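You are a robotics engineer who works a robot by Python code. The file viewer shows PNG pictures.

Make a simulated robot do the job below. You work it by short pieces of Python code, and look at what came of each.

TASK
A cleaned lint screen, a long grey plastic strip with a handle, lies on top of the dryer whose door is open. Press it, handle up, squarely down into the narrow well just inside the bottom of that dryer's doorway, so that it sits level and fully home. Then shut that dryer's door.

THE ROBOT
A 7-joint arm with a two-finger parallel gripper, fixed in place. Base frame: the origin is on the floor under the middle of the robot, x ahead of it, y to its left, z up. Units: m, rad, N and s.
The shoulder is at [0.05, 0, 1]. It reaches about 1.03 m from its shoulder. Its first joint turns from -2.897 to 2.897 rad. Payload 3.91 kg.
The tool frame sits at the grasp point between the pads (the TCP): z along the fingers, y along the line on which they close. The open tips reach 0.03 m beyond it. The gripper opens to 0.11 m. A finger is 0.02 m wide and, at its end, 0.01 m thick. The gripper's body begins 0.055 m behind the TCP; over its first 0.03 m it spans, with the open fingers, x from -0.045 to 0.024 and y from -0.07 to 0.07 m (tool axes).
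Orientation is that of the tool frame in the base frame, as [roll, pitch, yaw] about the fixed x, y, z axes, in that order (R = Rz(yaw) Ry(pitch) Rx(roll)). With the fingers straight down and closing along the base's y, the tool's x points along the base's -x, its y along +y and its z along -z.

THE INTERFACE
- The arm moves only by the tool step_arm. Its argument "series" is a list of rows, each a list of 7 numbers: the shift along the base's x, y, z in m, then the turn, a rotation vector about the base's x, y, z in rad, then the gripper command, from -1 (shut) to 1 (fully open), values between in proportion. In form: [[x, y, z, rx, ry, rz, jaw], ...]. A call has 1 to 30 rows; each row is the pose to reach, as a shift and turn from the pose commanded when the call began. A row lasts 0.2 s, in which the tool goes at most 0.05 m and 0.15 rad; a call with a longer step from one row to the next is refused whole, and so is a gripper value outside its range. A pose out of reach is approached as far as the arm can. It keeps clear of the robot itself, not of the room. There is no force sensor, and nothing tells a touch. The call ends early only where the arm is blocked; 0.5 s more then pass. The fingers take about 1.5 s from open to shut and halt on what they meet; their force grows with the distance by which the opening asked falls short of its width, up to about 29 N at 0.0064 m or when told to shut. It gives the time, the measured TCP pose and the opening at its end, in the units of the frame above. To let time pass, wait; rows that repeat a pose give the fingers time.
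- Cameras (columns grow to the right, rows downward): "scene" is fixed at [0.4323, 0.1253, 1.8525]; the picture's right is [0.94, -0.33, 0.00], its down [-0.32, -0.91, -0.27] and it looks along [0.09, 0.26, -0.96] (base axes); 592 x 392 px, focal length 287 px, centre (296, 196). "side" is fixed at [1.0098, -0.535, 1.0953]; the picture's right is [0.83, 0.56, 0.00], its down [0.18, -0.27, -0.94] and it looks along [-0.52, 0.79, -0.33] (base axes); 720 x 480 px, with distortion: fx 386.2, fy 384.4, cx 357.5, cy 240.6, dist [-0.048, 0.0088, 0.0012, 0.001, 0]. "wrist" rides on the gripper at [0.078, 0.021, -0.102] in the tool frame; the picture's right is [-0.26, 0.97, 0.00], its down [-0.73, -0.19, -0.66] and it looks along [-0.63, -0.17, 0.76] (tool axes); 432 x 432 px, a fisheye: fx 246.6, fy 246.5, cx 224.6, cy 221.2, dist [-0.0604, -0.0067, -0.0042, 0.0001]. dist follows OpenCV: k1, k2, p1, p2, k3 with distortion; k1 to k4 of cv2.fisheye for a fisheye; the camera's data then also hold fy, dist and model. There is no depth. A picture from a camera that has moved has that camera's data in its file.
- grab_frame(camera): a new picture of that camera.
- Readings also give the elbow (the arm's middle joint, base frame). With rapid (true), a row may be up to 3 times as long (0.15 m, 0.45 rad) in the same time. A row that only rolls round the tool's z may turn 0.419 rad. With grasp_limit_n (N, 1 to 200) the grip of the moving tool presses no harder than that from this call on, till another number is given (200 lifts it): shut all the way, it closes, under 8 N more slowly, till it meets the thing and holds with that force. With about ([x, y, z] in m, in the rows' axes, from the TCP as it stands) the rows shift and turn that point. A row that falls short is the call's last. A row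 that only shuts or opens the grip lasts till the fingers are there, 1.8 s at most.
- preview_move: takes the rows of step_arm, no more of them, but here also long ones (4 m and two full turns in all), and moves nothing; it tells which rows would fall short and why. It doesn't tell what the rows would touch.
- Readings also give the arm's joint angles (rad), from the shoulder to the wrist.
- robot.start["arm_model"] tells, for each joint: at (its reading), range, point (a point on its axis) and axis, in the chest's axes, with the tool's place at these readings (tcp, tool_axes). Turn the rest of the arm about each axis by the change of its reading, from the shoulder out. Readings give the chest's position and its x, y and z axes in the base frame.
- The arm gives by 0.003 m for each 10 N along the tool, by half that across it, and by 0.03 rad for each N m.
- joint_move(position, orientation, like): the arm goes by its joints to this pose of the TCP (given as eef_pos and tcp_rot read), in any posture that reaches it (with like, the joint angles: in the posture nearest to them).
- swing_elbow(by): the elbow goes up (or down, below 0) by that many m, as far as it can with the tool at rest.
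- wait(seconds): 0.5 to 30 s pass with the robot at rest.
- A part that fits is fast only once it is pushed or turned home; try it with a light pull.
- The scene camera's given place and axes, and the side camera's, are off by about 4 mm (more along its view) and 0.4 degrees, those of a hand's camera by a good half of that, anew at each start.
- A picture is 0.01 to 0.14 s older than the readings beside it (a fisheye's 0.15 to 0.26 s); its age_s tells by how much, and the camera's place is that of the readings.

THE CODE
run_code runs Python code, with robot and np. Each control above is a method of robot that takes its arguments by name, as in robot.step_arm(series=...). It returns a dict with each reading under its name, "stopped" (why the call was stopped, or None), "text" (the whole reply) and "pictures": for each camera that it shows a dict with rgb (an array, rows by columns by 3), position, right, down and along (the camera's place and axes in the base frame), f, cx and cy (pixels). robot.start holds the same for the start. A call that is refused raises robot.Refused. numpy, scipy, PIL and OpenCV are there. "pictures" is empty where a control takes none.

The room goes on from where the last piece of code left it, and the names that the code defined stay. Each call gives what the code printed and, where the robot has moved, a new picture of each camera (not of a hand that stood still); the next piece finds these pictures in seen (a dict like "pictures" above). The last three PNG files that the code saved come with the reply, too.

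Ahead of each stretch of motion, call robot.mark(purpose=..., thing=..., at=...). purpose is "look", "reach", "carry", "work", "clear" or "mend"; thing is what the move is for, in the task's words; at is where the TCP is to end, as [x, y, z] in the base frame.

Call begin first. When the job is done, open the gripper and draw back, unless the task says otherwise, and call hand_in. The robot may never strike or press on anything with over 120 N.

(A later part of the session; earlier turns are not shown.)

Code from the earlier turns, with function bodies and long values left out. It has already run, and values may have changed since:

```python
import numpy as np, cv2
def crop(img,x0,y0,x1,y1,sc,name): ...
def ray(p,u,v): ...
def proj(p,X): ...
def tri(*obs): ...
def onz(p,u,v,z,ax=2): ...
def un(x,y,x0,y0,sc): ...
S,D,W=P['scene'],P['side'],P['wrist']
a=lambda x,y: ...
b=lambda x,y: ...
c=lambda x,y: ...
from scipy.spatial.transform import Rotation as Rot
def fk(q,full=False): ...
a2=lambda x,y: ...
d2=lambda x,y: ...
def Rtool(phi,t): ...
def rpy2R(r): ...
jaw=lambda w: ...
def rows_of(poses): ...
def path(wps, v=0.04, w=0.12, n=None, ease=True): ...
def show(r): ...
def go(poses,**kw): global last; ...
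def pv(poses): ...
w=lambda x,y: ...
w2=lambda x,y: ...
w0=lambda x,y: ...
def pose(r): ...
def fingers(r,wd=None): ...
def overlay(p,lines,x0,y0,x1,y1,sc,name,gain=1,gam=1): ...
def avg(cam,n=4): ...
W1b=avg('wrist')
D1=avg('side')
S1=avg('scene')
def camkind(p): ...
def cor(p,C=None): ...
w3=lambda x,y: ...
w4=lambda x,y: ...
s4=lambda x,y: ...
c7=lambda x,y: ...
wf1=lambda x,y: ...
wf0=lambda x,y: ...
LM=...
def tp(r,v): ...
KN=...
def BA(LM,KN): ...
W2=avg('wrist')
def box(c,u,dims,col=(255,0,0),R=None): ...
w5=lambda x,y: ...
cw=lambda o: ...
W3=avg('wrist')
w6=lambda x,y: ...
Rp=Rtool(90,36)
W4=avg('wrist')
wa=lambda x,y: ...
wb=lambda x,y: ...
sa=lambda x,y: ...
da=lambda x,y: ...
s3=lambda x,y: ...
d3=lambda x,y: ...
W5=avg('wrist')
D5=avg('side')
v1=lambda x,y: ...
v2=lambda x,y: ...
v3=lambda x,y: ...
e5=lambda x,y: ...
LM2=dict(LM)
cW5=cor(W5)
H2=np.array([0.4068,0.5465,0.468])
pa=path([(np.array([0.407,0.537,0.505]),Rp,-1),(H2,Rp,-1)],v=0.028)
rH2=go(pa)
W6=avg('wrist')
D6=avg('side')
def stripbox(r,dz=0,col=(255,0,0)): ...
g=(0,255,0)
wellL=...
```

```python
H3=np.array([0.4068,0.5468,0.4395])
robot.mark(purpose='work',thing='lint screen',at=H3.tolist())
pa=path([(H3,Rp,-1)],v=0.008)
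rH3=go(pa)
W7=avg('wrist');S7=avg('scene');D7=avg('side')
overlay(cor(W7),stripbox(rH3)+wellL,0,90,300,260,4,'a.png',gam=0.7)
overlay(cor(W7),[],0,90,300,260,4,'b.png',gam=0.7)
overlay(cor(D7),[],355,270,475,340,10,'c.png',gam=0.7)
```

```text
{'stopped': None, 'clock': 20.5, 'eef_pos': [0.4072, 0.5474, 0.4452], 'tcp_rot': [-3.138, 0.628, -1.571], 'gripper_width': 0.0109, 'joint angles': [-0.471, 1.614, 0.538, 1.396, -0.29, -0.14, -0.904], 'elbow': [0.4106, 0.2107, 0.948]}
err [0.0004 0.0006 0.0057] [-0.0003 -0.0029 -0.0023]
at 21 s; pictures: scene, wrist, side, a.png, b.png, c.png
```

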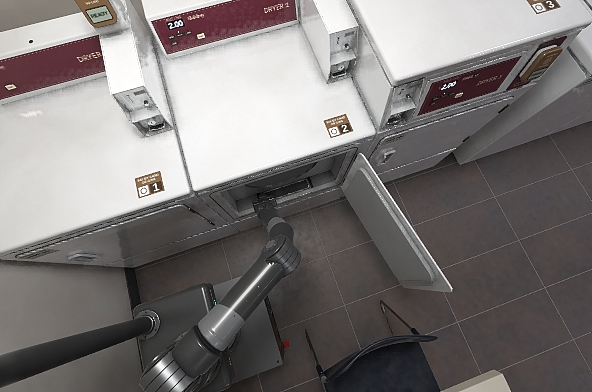

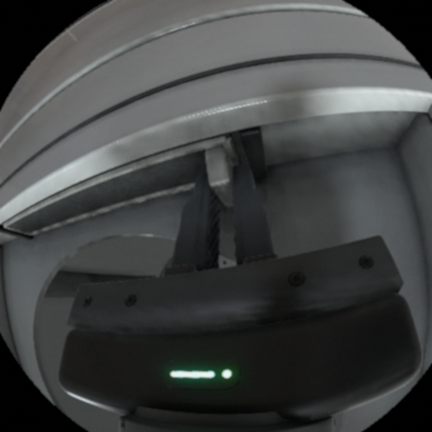

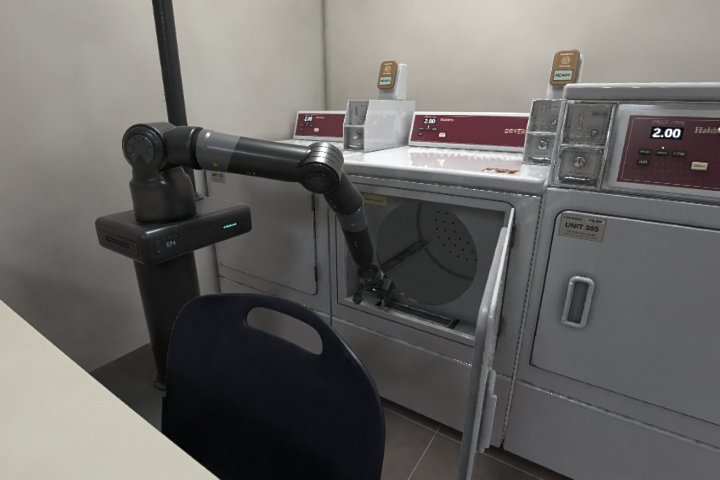

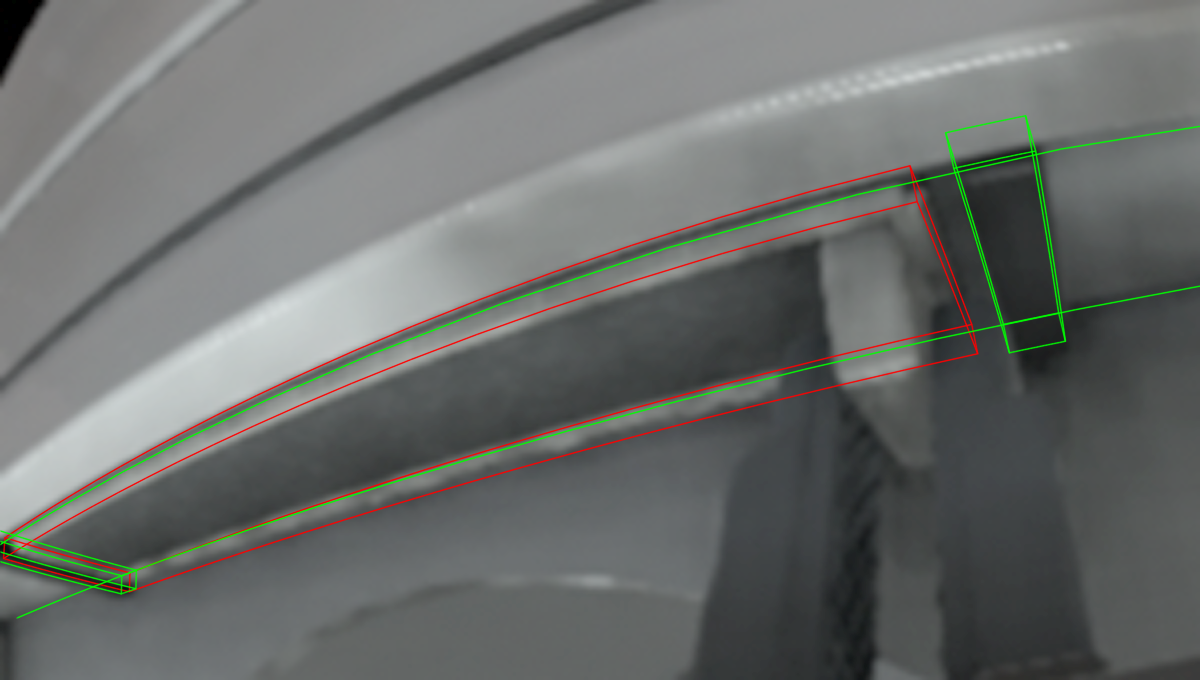

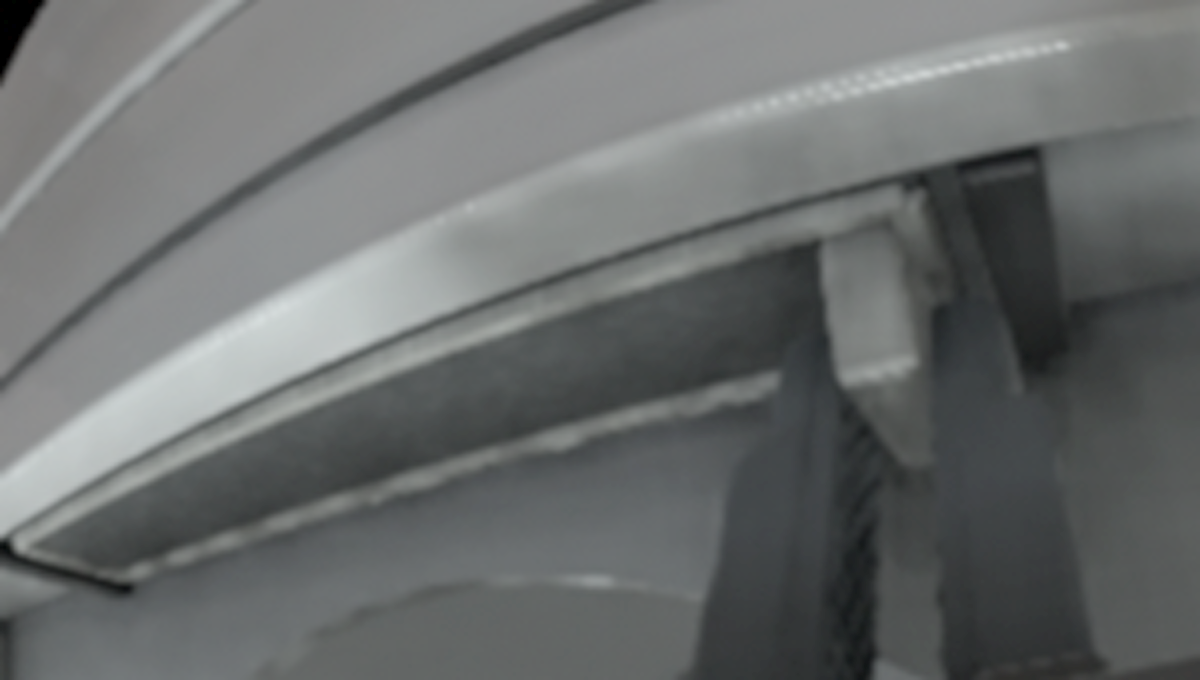

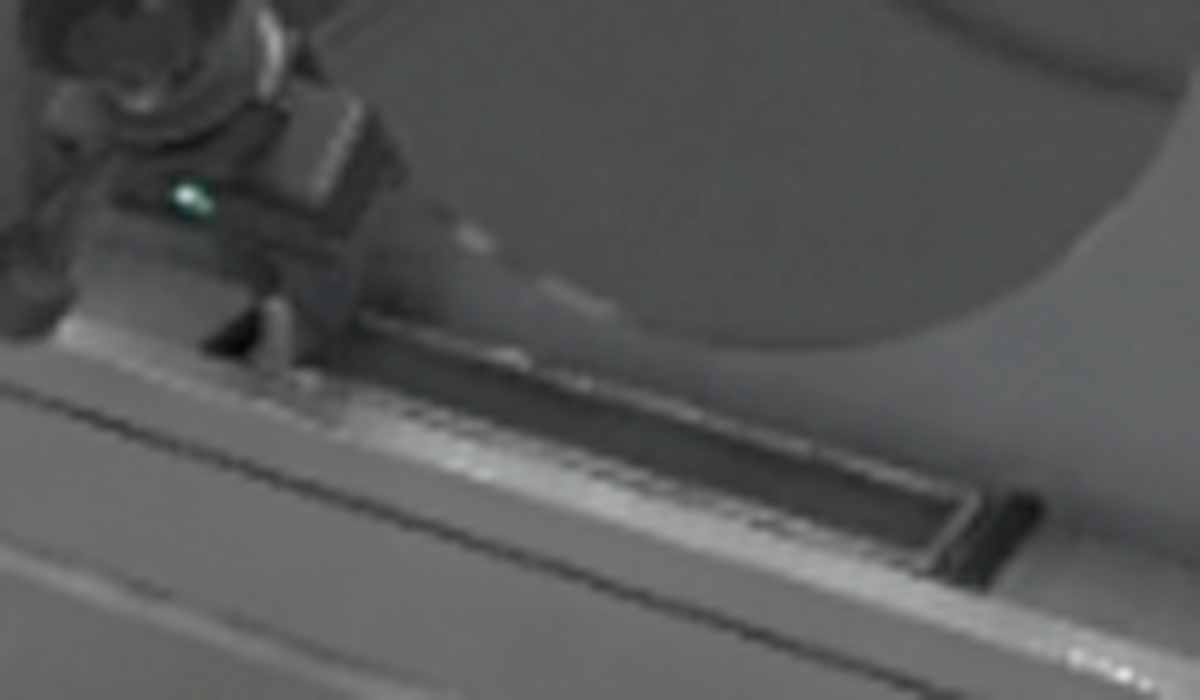

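```python
overlay(W7,[],215,115,315,200,11,'a.png',gam=0.8,gain=1.6)
overlay(W6,[],215,85,315,170,11,'b.png',gam=0.8,gain=1.6)
overlay(W7,[],0,200,70,255,16,'c.png',gam=0.8,gain=1.6)
cW5=cor(W5)
for x in (0.658,0.6605,0.663):
    print(x,'bar2 inner face bottom',[onz(cW5,*v2(*q)[1:],x,0) for q in [(530,265),(680,360),(815,435)]],'top',[onz(cW5,*v2(*q)[1:],x,0) for q in [(468,290),(640,392),(805,490)]])
```

```text
0.658 bar2 inner face bottom [array([0.658 , 0.5413, 0.4016]), array([0.658 , 0.5679, 0.4029]), array([0.658 , 0.5923, 0.4029])] top [array([0.658 , 0.5327, 0.4084]), array([0.658 , 0.5624, 0.4092]), array([0.658 , 0.592 , 0.4104])]
0.6605 bar2 inner face bottom [array([0.6605, 0.5428, 0.3999]), array([0.6605, 0.5696, 0.4011]), array([0.6605, 0.5943, 0.4012])] top [array([0.6605, 0.5342, 0.4067]), array([0.6605, 0.5641, 0.4075]), array([0.6605, 0.5939, 0.4087])]
0.663 bar2 inner face bottom [array([0.663 , 0.5443, 0.3982]), array([0.663 , 0.5713, 0.3994]), array([0.663 , 0.5963, 0.3995])] top [array([0.663 , 0.5356, 0.405 ]), array([0.663 , 0.5658, 0.4059]), array([0.663 , 0.5959, 0.4071])]
at 21 s; pictures: a.png, b.png, c.png
```

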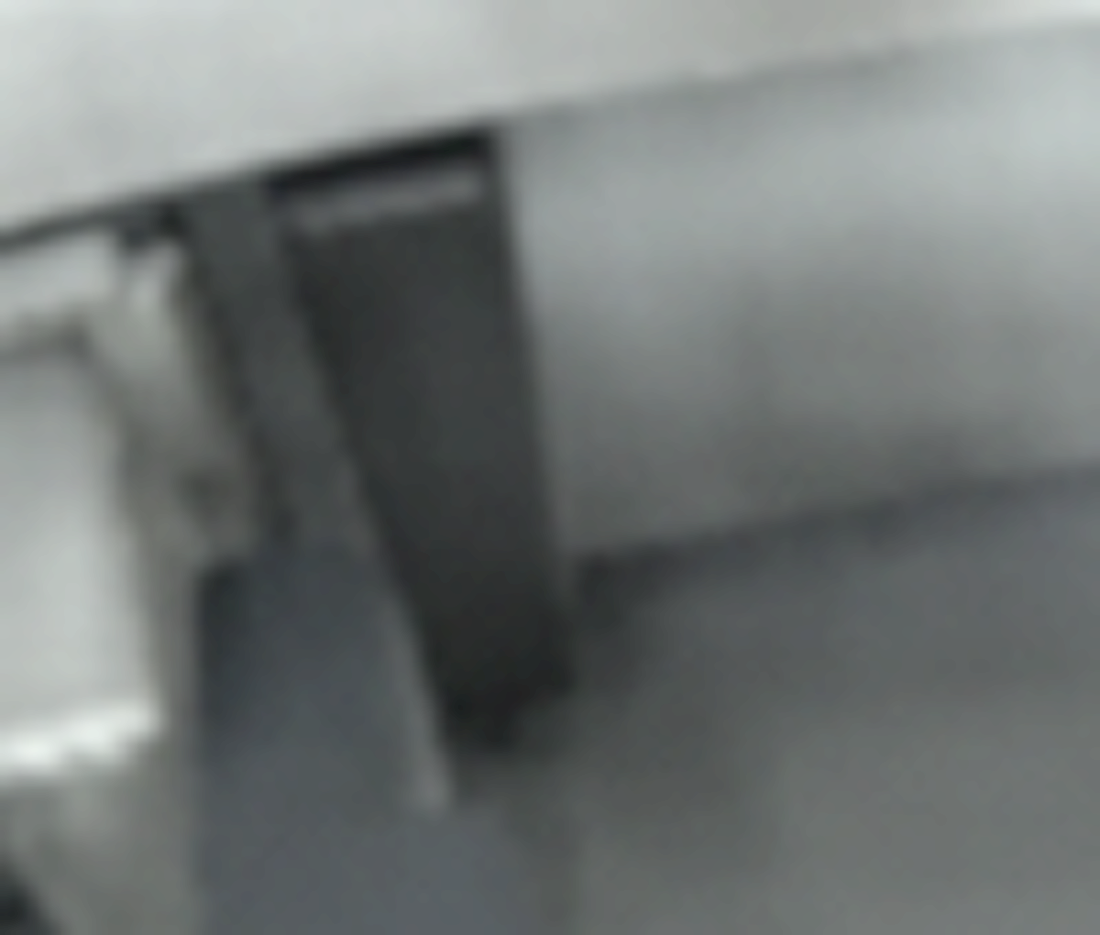

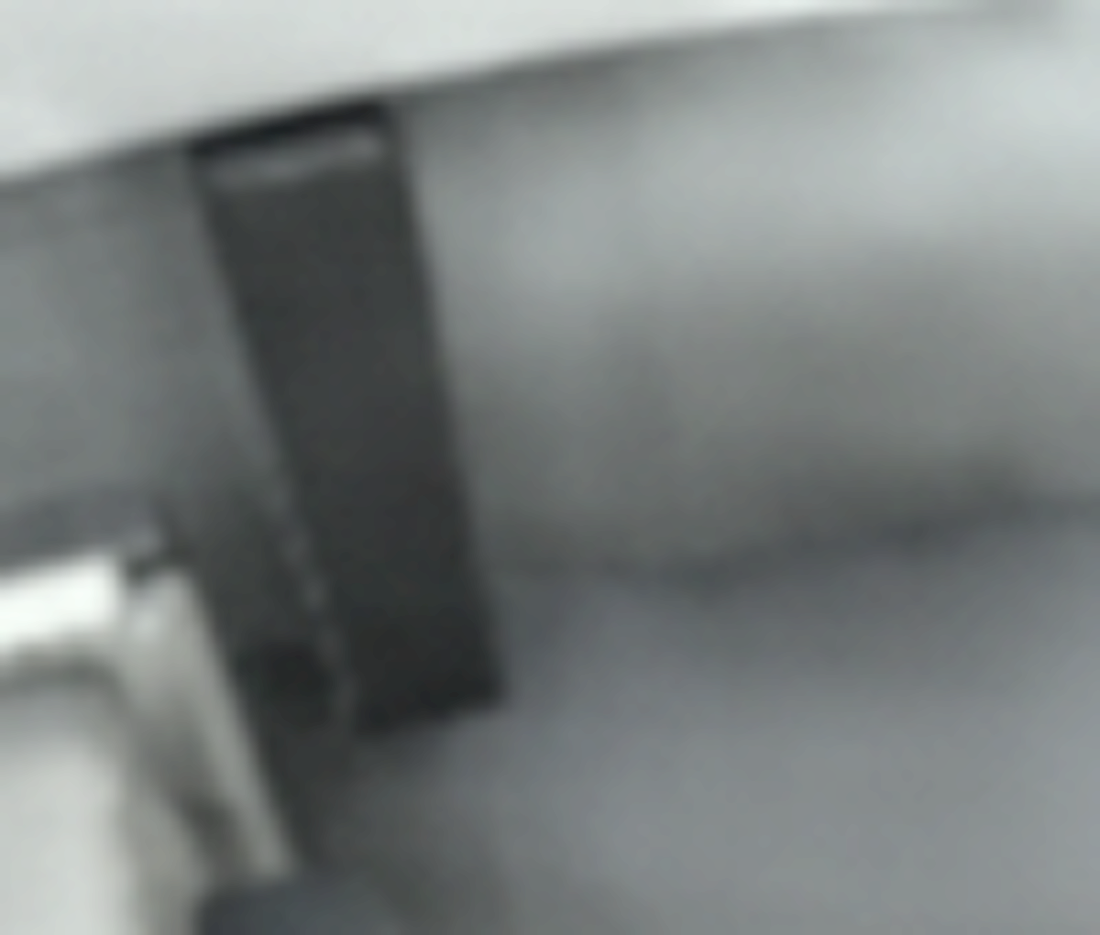

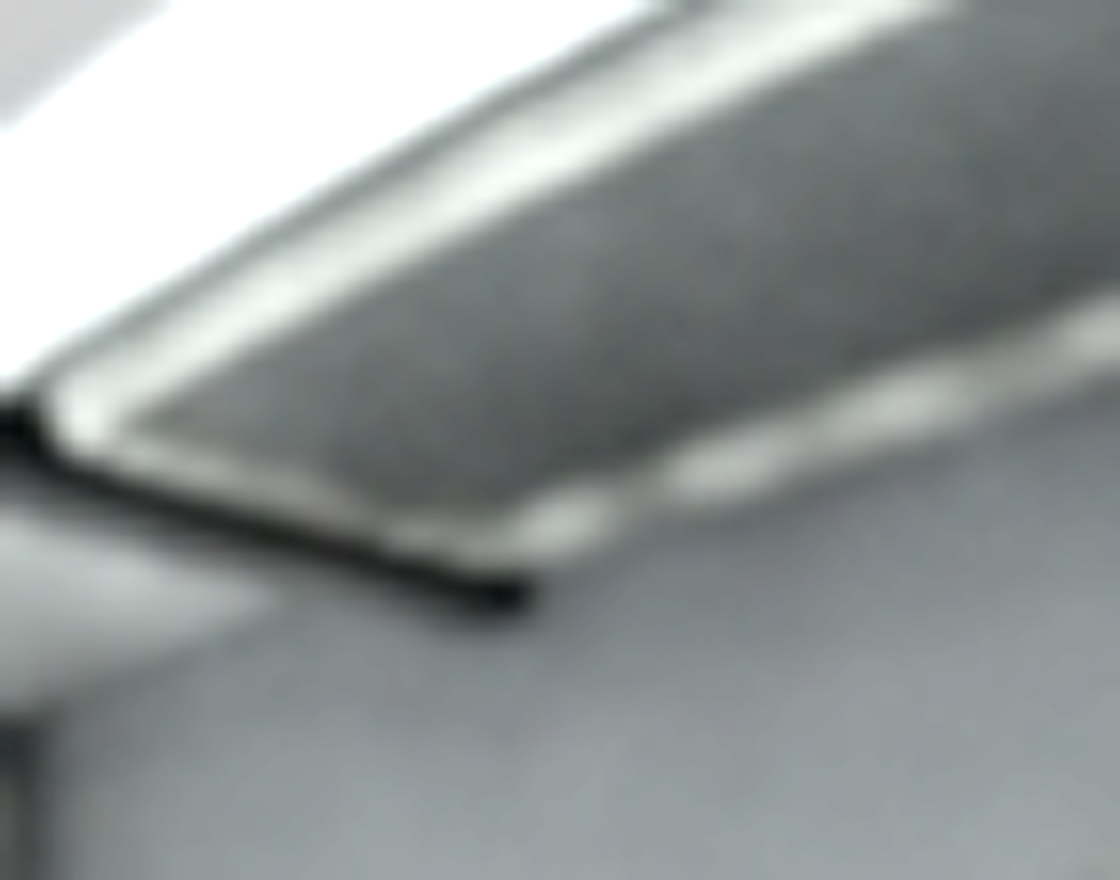

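```python
v6=lambda x,y:(cor(W6),*un(x,y,215,85,11)); v7=lambda x,y:(cor(W7),*un(x,y,215,115,11))
print('bar back R',tri(cw(v1(498,793)),v6(505,706),v7(575,690)))
print('bar front hl',tri(cw(v1(360,342)),v6(372,145),v7(468,185)))
print('sill edge',tri(cw(v1(382,312)),v6(400,98),v7(503,125)))
def line_yz(obs):
    A=[];bb=[]
    for p,u,v in obs:
        o,d=ray(p,u,v);n=np.array([d[2],-d[1]]);n/=np.linalg.norm(n);A.append(n);bb.append(n@o[1:])
    x=np.linalg.lstsq(np.array(A),np.array(bb),rcond=None)[0];return x,np.array(A)@x-bb
print('floor/back',line_yz([cw(v1(750,690)),cw(v1(100,835)),v6(900,535),v6(720,575),v7(620,558),v7(900,500)]))
print('sill inner',line_yz([cw(v1(830,220)),cw(v1(0,395)),v6(0,183),v6(600,55),v7(600,108),v7(1000,35)]))
# strip rim (bright top) in hand: compare its image between free hanging and pressed
for nm,(I,y0) in dict(free=(W6,0),pressed=(W7,0)).items():
    g_=I['rgb'].astype(float).mean(2)
    print(nm,[ (u,int(np.argmax(g_[v0:v1_,u])+v0)) for u,v0,v1_ in [(20,212,222),(100,166,180),(180,146,156)]])
p7,R7=pose(rH3);H7=R7@Rp.T
for q in [(-0.0103,-0.013),(-0.0103,0.042),(0.2495,-0.011),(0.2495,0.044)]: print(p7+H7@[*q,-0.0415])
```

```text
bar back R (array([0.3806, 0.5933, 0.4111]), [array([ 0.2, -0.1]), array([0. , 0.2]), array([-0.3, -0.1])])
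bar front hl (array([0.3819, 0.5347, 0.408 ]), [array([ 0.4, -0.2]), array([-0.2,  0.2]), array([-0.5,  0.1])])
sill edge (array([0.3796, 0.5342, 0.4052]), [array([ 0.3, -0.1]), array([ 0., -0.]), array([-0.6,  0.2])])
floor/back (array([0.599 , 0.3997]), array([-0.    , -0.0001, -0.0001,  0.0005,  0.    , -0.0003]))
sill inner (array([0.5315, 0.407 ]), array([-0.0001, -0.0001,  0.0002,  0.0002,  0.0001, -0.0003]))
free [(20, 215), (100, 178), (180, 150)]
pressed [(20, 216), (100, 170), (180, 153)]
[0.397  0.5344 0.4037]
[0.3971 0.5894 0.4037]
[0.6568 0.5358 0.4044]
[0.6569 0.5908 0.4044]
at 21 s; pictures: none, as the robot has not moved
```

```python
H4=np.array([0.4068,0.5468,0.4345])
robot.mark(purpose='work',thing='lint screen',at=H4.tolist())
rH4=go([((H3+H4)/2,Rp,-1),(H4,Rp,-1)])
W8=avg('wrist');D8=avg('side')
overlay(cor(W8),[],0,90,300,260,4,'b.png',gam=0.7)
overlay(W8,[],215,115,315,200,11,'a.png',gam=0.8,gain=1.6)
```

```text
{'stopped': None, 'clock': 21.2, 'eef_pos': [0.4075, 0.5476, 0.4448], 'tcp_rot': [-3.14, 0.636, -1.569], 'gripper_width': 0.011, 'joint angles': [-0.463, 1.621, 0.546, 1.395, -0.3, -0.141, -0.908], 'elbow': [0.4135, 0.2055, 0.9445]}
err [0.0007 0.0008 0.0103] [ 0.0077 -0.0013  0.0009]
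at 21 s; pictures: scene, wrist, side, b.png, a.png
```

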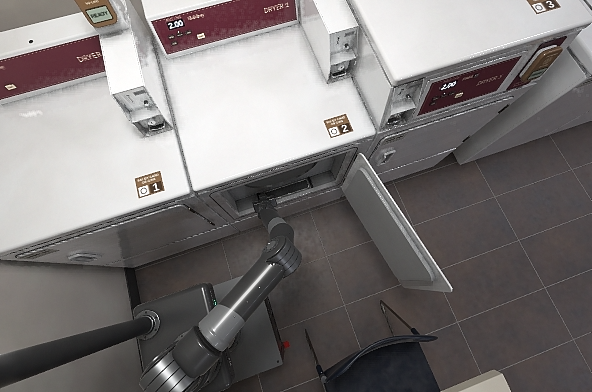

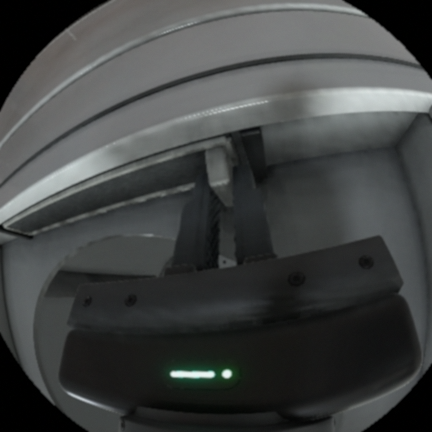

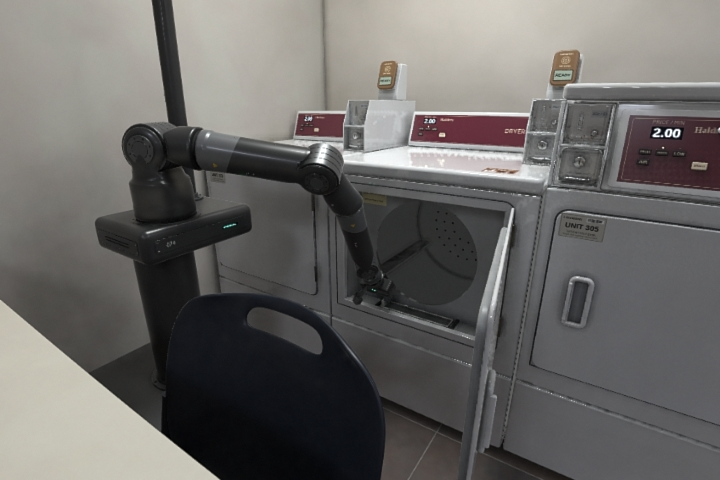

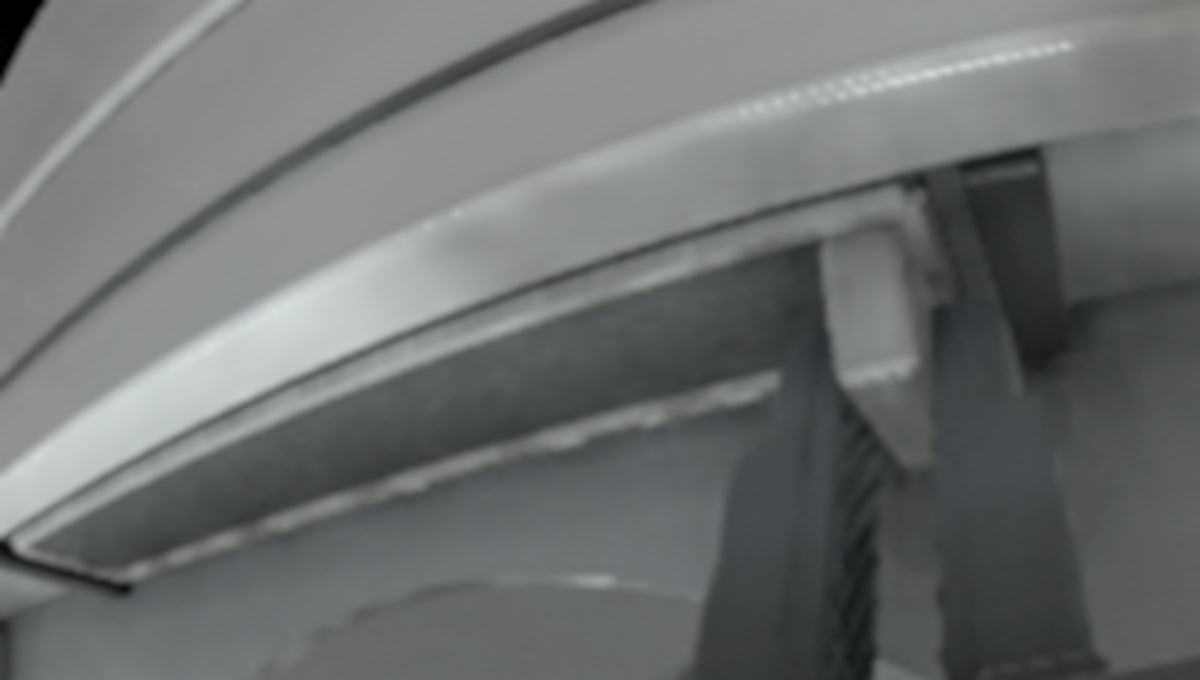

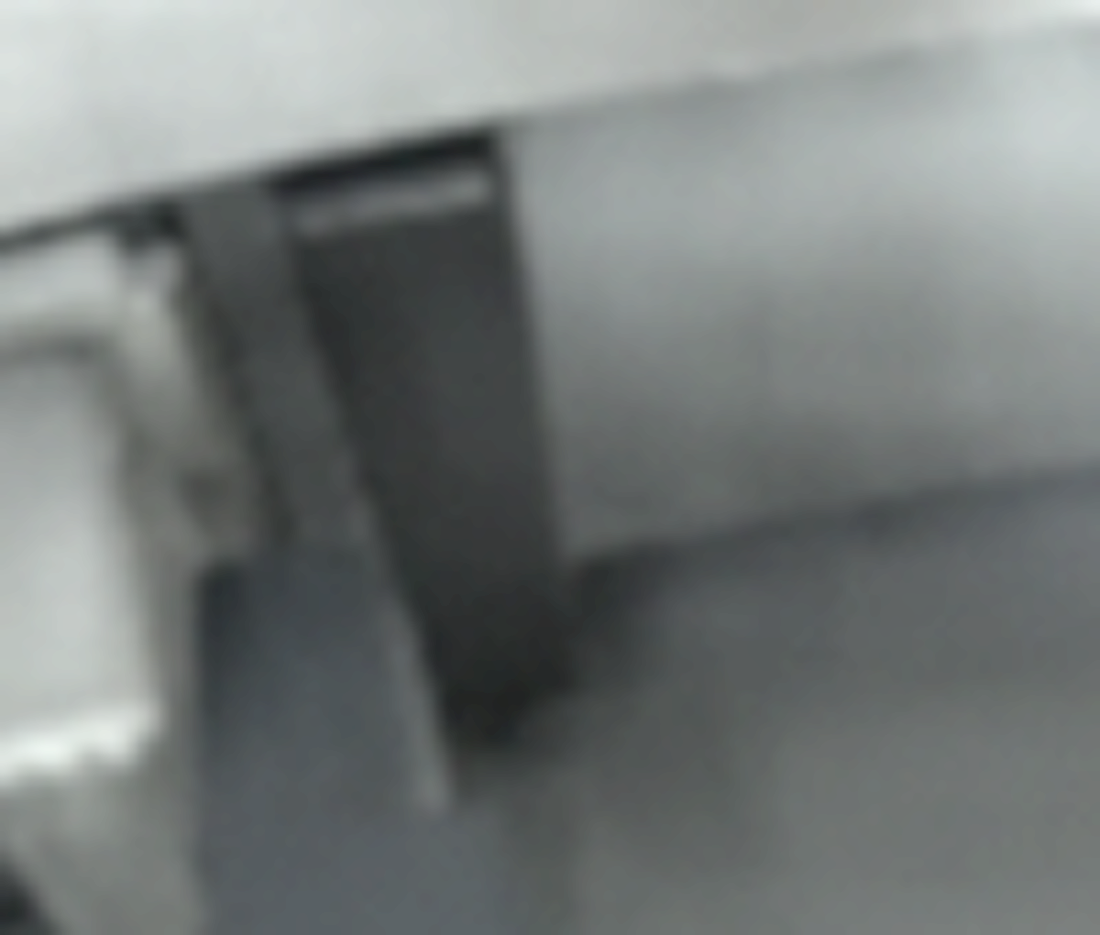

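```python
def dark_along(I,u,v0,v1):
    g_=cv2.GaussianBlur(I['rgb'].astype(float).mean(2),(0,0),0.5)[v0:v1,u];k=int(np.argmin(g_[1:-1]))+1
    d=(g_[k-1]-g_[k+1])/(2*(g_[k-1]-2*g_[k]+g_[k+1]));return v0+k+d
obs=[]
for I in (W1b,W2,W3,W4):
    cI=cor(I)
    for x in (0.27,0.30,0.33):
        u,v=proj(cI,[x,1.047,0.921])[0];u=int(round(u))
        if u<425:
            vv=dark_along(I,u,int(v)-6,int(v)+6);obs.append((cI,u,vv));print(x,u,round(v,1),round(vv,1))
print(line_yz(obs))
overlay(S,[],315,105,365,145,16,'a.png')
overlay(D1,[],470,160,530,182,16,'b.png')
overlay(cor(D8),[],420,300,475,340,18,'c.png',gam=0.8,gain=1.6)
```

```text
0.27 392 123.1 134.4
0.3 376 131.4 120.7
0.33 360 139.8 140.0
0.27 410 157.8 164.7
0.3 389 167.6 172.2
0.33 367 177.2 181.7
0.27 410 156.6 157.7
0.3 389 166.4 169.3
0.33 368 176.0 178.2
0.27 380 158.1 161.0
0.3 367 163.0 165.7
0.33 353 168.0 170.9
(array([1.0091, 0.9372]), array([ 0.0133, -0.0101,  0.0016,  0.0008, -0.0007, -0.0009, -0.0036,
       -0.0021, -0.0026,  0.0014,  0.0014,  0.0015]))
at 21 s; pictures: a.png, b.png, c.png
```

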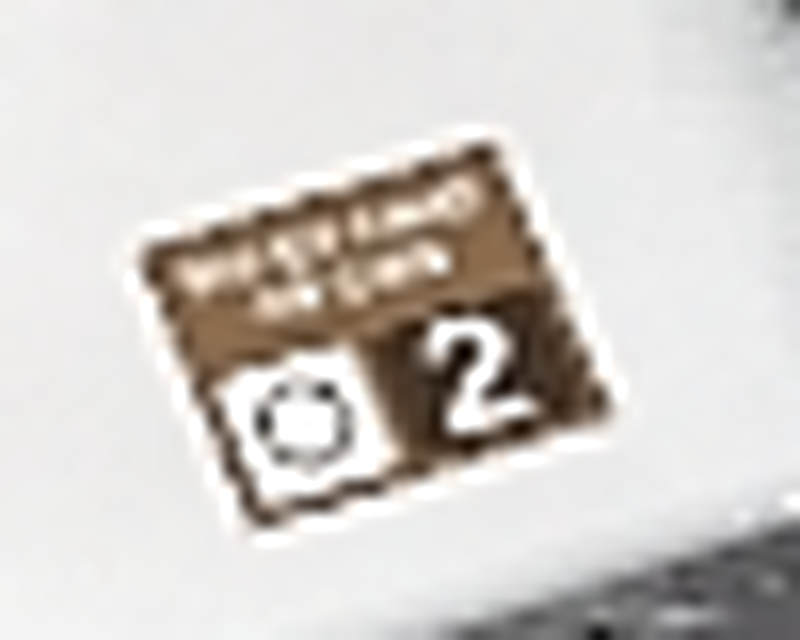

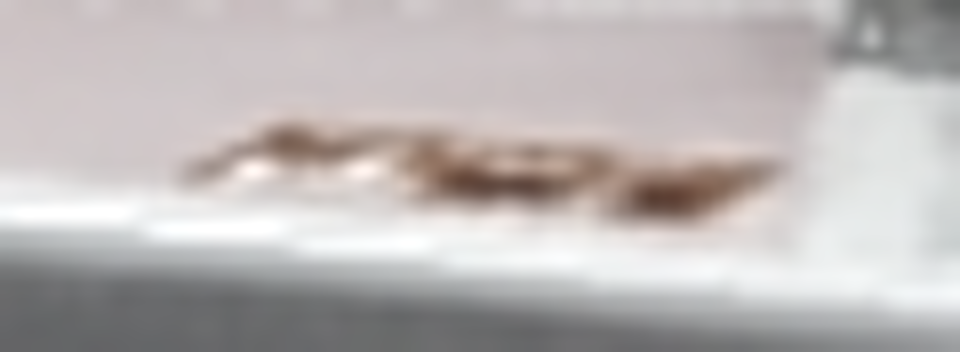

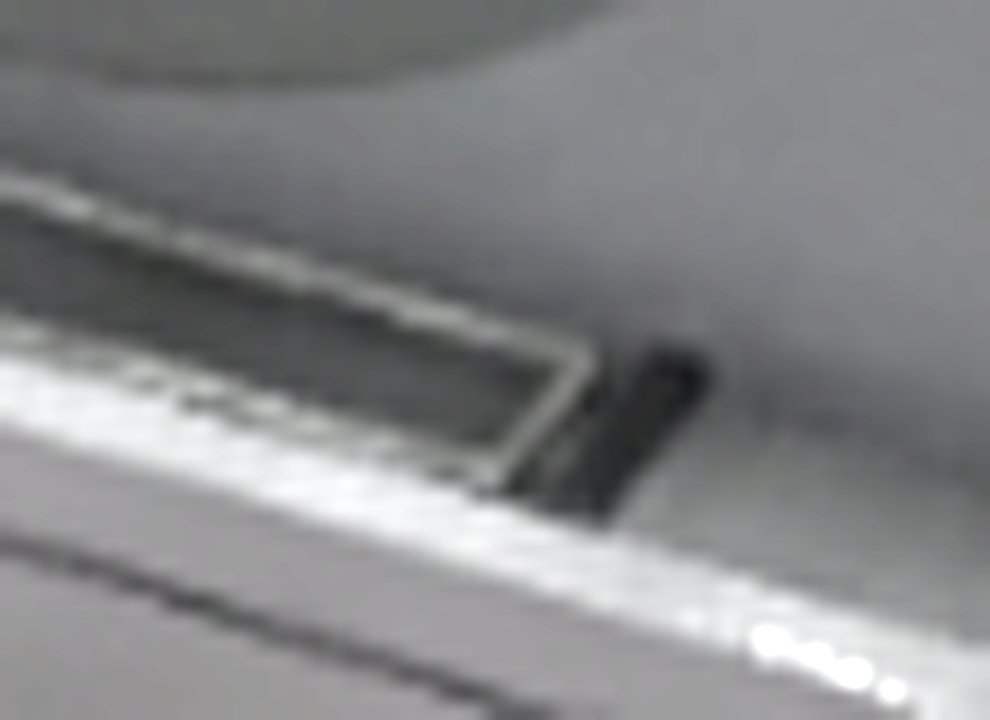

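```python
ss=lambda x,y:(cor(S),*un(x,y,315,105,16)); dd=lambda x,y:(cor(D1),*un(x,y,470,160,16))
print(tri(ss(135,245),wa(463,92),dd(275,125)));print(tri(ss(495,135),dd(785,165)));print(tri(ss(250,535),dd(175,182)));print(tri(ss(618,415),dd(690,222)))
print(line_yz(obs[3:]))
d8=lambda x,y:(cor(D8),*un(x,y,420,300,18)); w8=lambda x,y:(cor(W7),*un(x,y,0,200,16))
print('rim far corner',tri(d8(582,358),w8(490,550)),'rim near corner',tri(d8(495,475),w8(85,425)),'bar top back',tri(d8(685,348),w8(490,615)))
```

```text
(array([0.7064, 0.6157, 0.9225]), [array([-0.4,  0.4]), array([0.1, 0.7]), array([0.5, 0.1])])
(array([0.7951, 0.616 , 0.9238]), [array([-0.1,  0.1]), array([ 0.2, -0.1])])
(array([0.7081, 0.5411, 0.9221]), [array([ 0.1, -0.1]), array([-0.2,  0.1])])
(array([0.7951, 0.541 , 0.9241]), [array([-0.1,  0.1]), array([ 0.1, -0. ])])
(array([1.05  , 0.9243]), array([ 0.0026,  0.0007,  0.0005, -0.003 , -0.0012, -0.0017,  0.0007,
        0.0007,  0.0008]))
rim far corner (array([0.6526, 0.5852, 0.408 ]), [array([-0. ,  0.1]), array([0.1, 0.3])]) rim near corner (array([0.6527, 0.541 , 0.4066]), [array([ 0., -0.]), array([-0. , -0.1])]) bar top back (array([0.6687, 0.5955, 0.4095]), [array([-0.1,  0.3]), array([0.3, 0.8])])
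at 21 s; pictures: none, as the robot has not moved
```

```python
H5=np.array([0.4070,0.5470,0.4475])
robot.mark(purpose='work',thing='lint screen',at=H5.tolist())
rH5=go([(H4+(H5-H4)*k,Rp,-1) for k in (0.4,0.8,1)])
W9=avg('wrist')
overlay(cor(W9),[],0,90,300,260,4,'b.png',gam=0.7)
overlay(W9,[],215,115,315,200,11,'a.png',gam=0.8,gain=1.6)
```

```text
{'stopped': None, 'clock': 22.1, 'eef_pos': [0.4069, 0.5474, 0.4465], 'tcp_rot': [-3.142, 0.628, -1.571], 'gripper_width': 0.0109, 'joint angles': [-0.471, 1.607, 0.538, 1.403, -0.29, -0.14, -0.901], 'elbow': [0.4168, 0.2088, 0.95]}
err [-0.0001  0.0004 -0.001 ] [-0.0003  0.0003  0.    ]
at 22 s; pictures: scene, wrist, side, b.png, a.png
```

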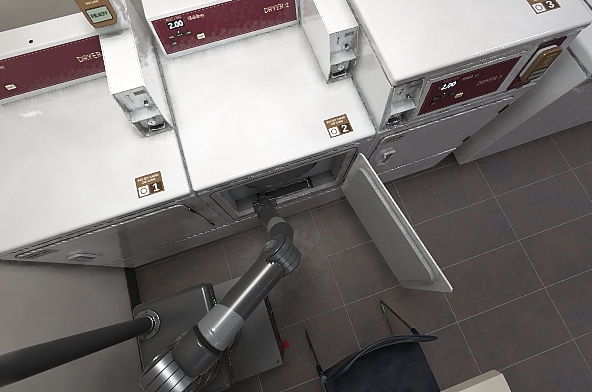

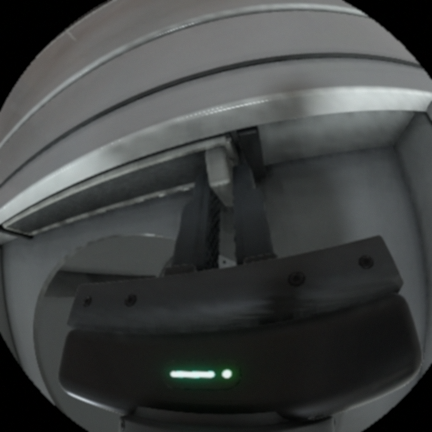

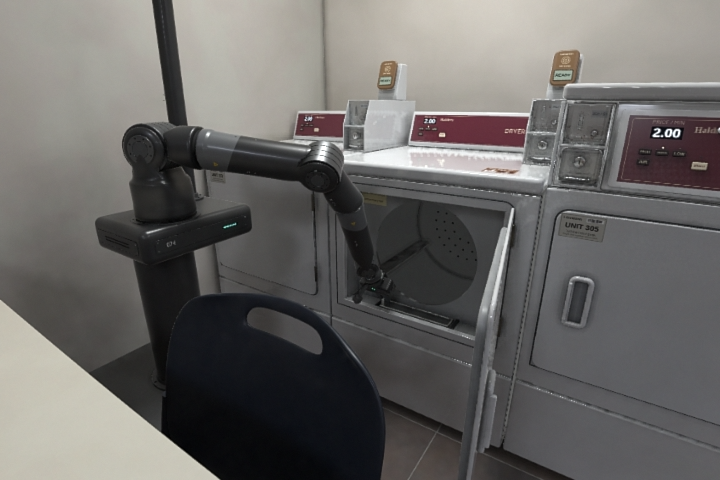

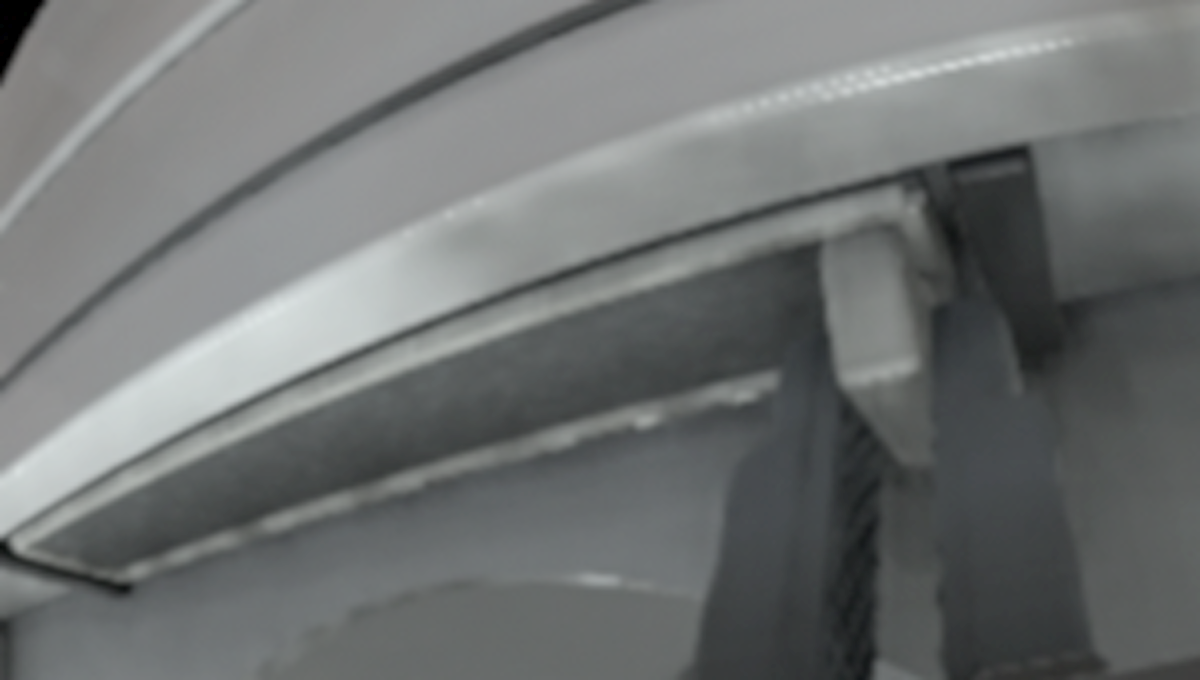

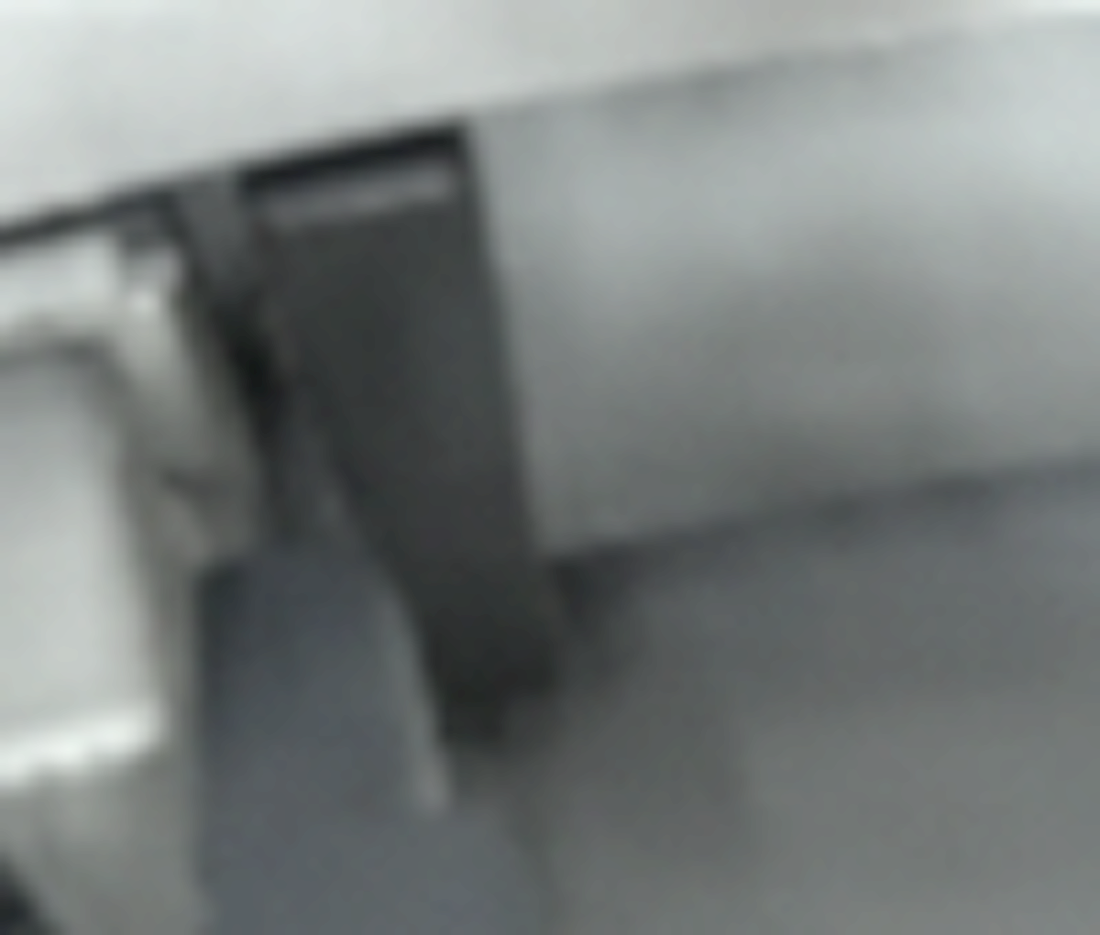

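```python
overlay(S1,[],335,140,465,305,7,'a.png')
overlay(D1,[],465,195,535,350,7,'b.png',gam=0.8)
overlay(D1,[],200,155,345,320,7,'c.png',gam=0.8)
```

```text
at 22 s; pictures: a.png, b.png, c.png
```

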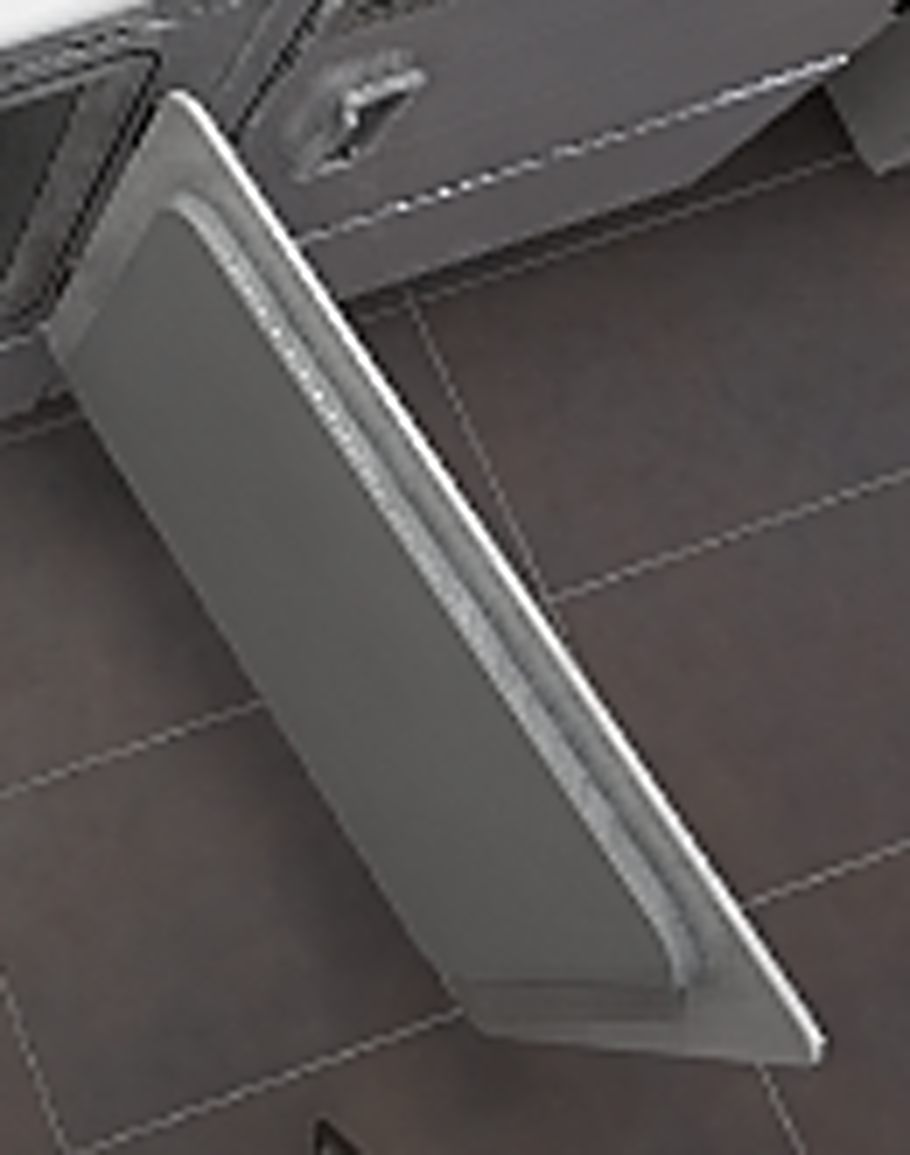

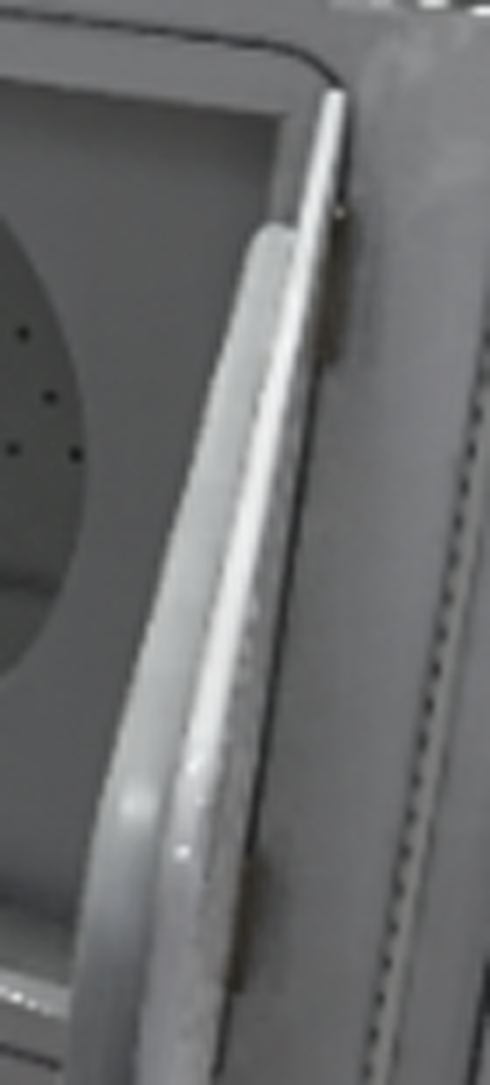

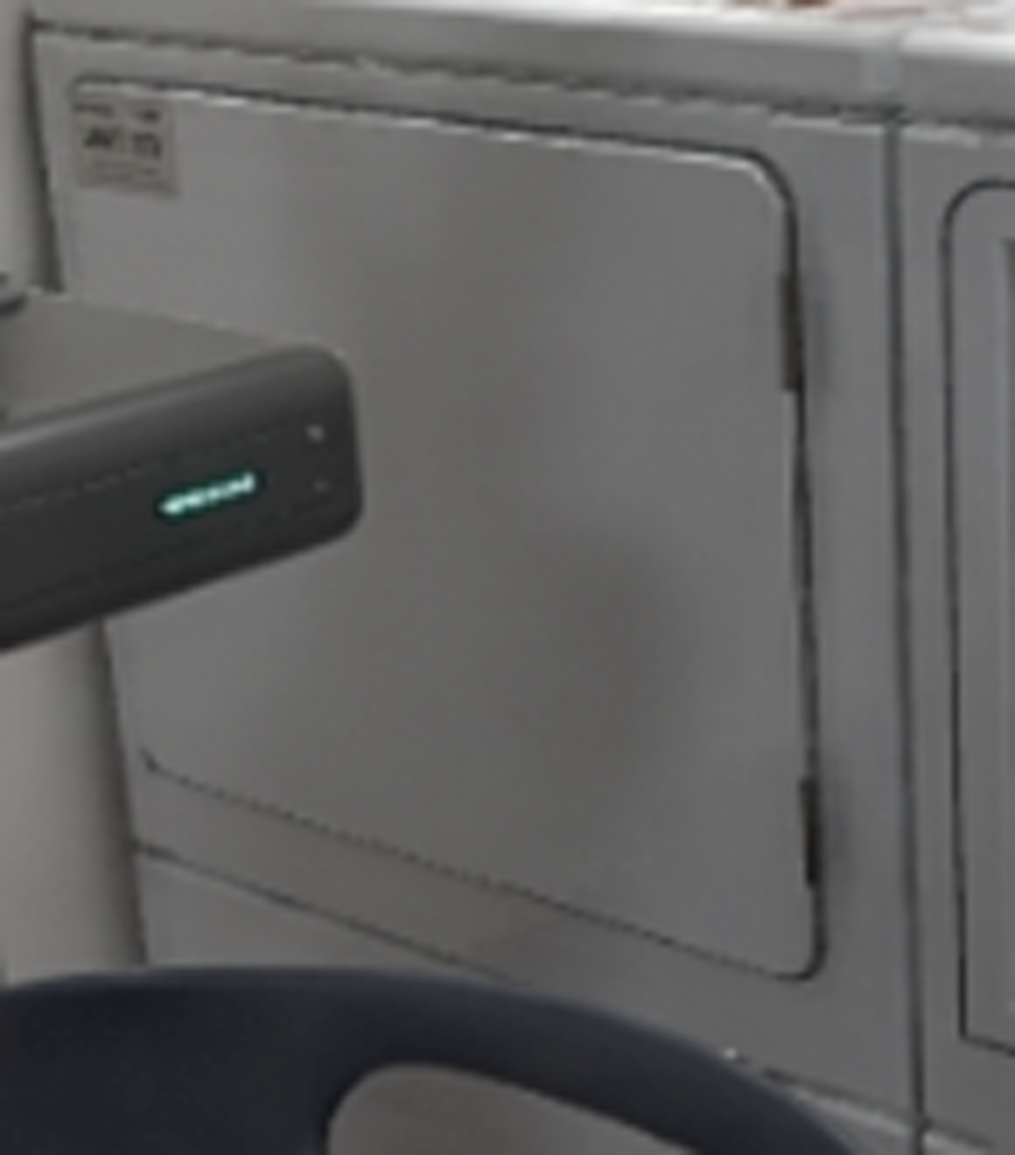

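```python
sd=lambda x,y:(cor(S1),*un(x,y,335,140,7)); db=lambda x,y:(cor(D1),*un(x,y,465,195,7)); dc=lambda x,y:(cor(D1),*un(x,y,200,155,7))
print('top hinge end',tri(sd(178,93),db(336,92)))
print('top free end',tri(sd(818,1042),db(195,785)))
print('outline top',onz(*db(150,33),0.507,1),onz(*db(262,800),0.507,1),onz(*dc(1005,183),0.507,1))
print('knuckles',tri(db(333,290),cw(wf0(882,385))),tri(db(240,920),cw(wf0(815,212))))
for y in (0.495,0.5): print(y,onz(*db(333,290),y,1),onz(*db(240,920),y,1),'left dryer',onz(*dc(790,330),y,1),onz(*dc(810,830),y,1),onz(*dc(500,132),y,1))
for z in (0.84,0.845,0.85):
    print(z,[onz(*sd(*q),z) for q in [(235,165),(500,555),(745,925)]],[onz(*db(*q),z) for q in [(325,150),(203,740)]])
print('chair R',tri((cor(S1),436,338),(cor(D1),384,420)), [onz(cor(S1),436,338,z) for z in (0.7,0.8)],[onz(cor(S1),395,336,z) for z in (0.7,0.8)])
print('chair top',tri((cor(S1),385,342),(cor(D1),262,294)))
```

```text
top hinge end (array([0.8166, 0.4807, 0.8453]), [array([ 0.2, -0.2]), array([-0.4,  0.2])])
top free end (array([ 0.9153, -0.072 ,  0.8476]), [array([ 0., -0.]), array([-0.,  0.])])
outline top [0.7411 0.507  0.8526] [0.8219 0.507  0.5389] [0.2657 0.507  0.8537]
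knuckles (array([0.8222, 0.4959, 0.7639]), [array([-0.5,  0.5]), array([0.3, 0.5])]) (array([0.8195, 0.4999, 0.4828]), [array([-0.8,  0.5]), array([0.4, 0.5])])
0.495 [0.8235 0.495  0.7657] [0.8223 0.495  0.4879] left dryer [0.1384 0.495  0.7668] [0.138  0.495  0.4867] [-0.06    0.495   0.8506]
0.5 [0.8226 0.5    0.7641] [0.8214 0.5    0.485 ] left dryer [0.1341 0.5    0.7652] [0.1337 0.5    0.4837] [-0.0652  0.5     0.8494]
0.84 [array([0.8305, 0.4331, 0.84  ]), array([0.8752, 0.1917, 0.84  ]), array([ 0.9105, -0.0135,  0.84  ])] [array([0.8284, 0.4191, 0.84  ]), array([ 0.9088, -0.0386,  0.84  ])]
0.845 [array([0.8285, 0.4316, 0.845 ]), array([0.873 , 0.1914, 0.845 ]), array([ 0.9082, -0.0128,  0.845 ])] [array([0.8319, 0.4005, 0.845 ]), array([ 0.9108, -0.0483,  0.845 ])]
0.85 [array([0.8265, 0.4301, 0.85  ]), array([0.8708, 0.1911, 0.85  ]), array([ 0.9058, -0.0121,  0.85  ])] [array([0.8355, 0.3819, 0.85  ]), array([ 0.9128, -0.058 ,  0.85  ])]
chair R (array([ 0.8397, -0.2232,  0.7419]), [array([ 0.4, -0.6]), array([-2. ,  0.2])]) [array([ 0.853 , -0.2378,  0.7   ]), array([ 0.8164, -0.2059,  0.8   ])] [array([ 0.7141, -0.183 ,  0.7   ]), array([ 0.6896, -0.156 ,  0.8   ])]
chair top (array([ 0.6289, -0.1715,  0.8292]), [array([-2.3,  7.5]), array([16.2, -0.9])])
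at 22 s; pictures: none, as the robot has not moved
```

```python
H6=np.array([0.4074,0.5472,0.4445])
robot.mark(purpose='work',thing='lint screen',at=H6.tolist())
go([(H6,Rp,-1)])
B1=np.array([0.43,0.47,0.575]);jo=jaw(0.032)
robot.mark(purpose='clear',thing='lint screen',at=B1.tolist())
go([(H6,Rp,jo)])
if last['gripper_width']>0.025:
    rB=go(path([(H6+[0,-0.015,0.04],Rp,jo),(B1,Rp,jo)],v=0.035))
    W10=avg('wrist');S10=avg('scene');D10=avg('side')
    overlay(W10,[],0,40,320,220,3.7,'a.png',gam=0.75)
    overlay(D10,[],355,270,475,345,10,'b.png',gam=0.7)
    overlay(S10,[],225,165,345,225,10,'c.png',gam=0.7)
```

```text
{'stopped': None, 'clock': 22.6, 'eef_pos': [0.4063, 0.5484, 0.4451], 'tcp_rot': [-3.139, 0.628, -1.57], 'gripper_width': 0.0109, 'joint angles': [-0.471, 1.613, 0.538, 1.398, -0.291, -0.141, -0.901], 'elbow': [0.4162, 0.2086, 0.9506]}
err [-0.0011  0.0012  0.0006] [-0.0003 -0.0021 -0.0007]
{'stopped': None, 'clock': 23.3, 'eef_pos': [0.4065, 0.5485, 0.4447], 'tcp_rot': [-3.139, 0.628, -1.57], 'gripper_width': 0.0319, 'joint angles': [-0.471, 1.614, 0.538, 1.396, -0.293, -0.14, -0.902], 'elbow': [0.4162, 0.2086, 0.9506]}
err [-0.0009  0.0013  0.0002] [-0.0003 -0.0021 -0.0007]
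{'stopped': None, 'clock': 25.1, 'eef_pos': [0.4296, 0.471, 0.5734], 'tcp_rot': [-3.139, 0.628, -1.57], 'gripper_width': 0.0319, 'joint angles': [-0.283, 1.3, 0.552, 1.78, -0.309, -0.161, -0.883], 'elbow': [0.4427, 0.134, 1.079]}
err [-0.0004  0.001  -0.0016] [-0.0003 -0.0021 -0.0007]
at 25 s; pictures: scene, wrist, side, a.png, b.png, c.png
```

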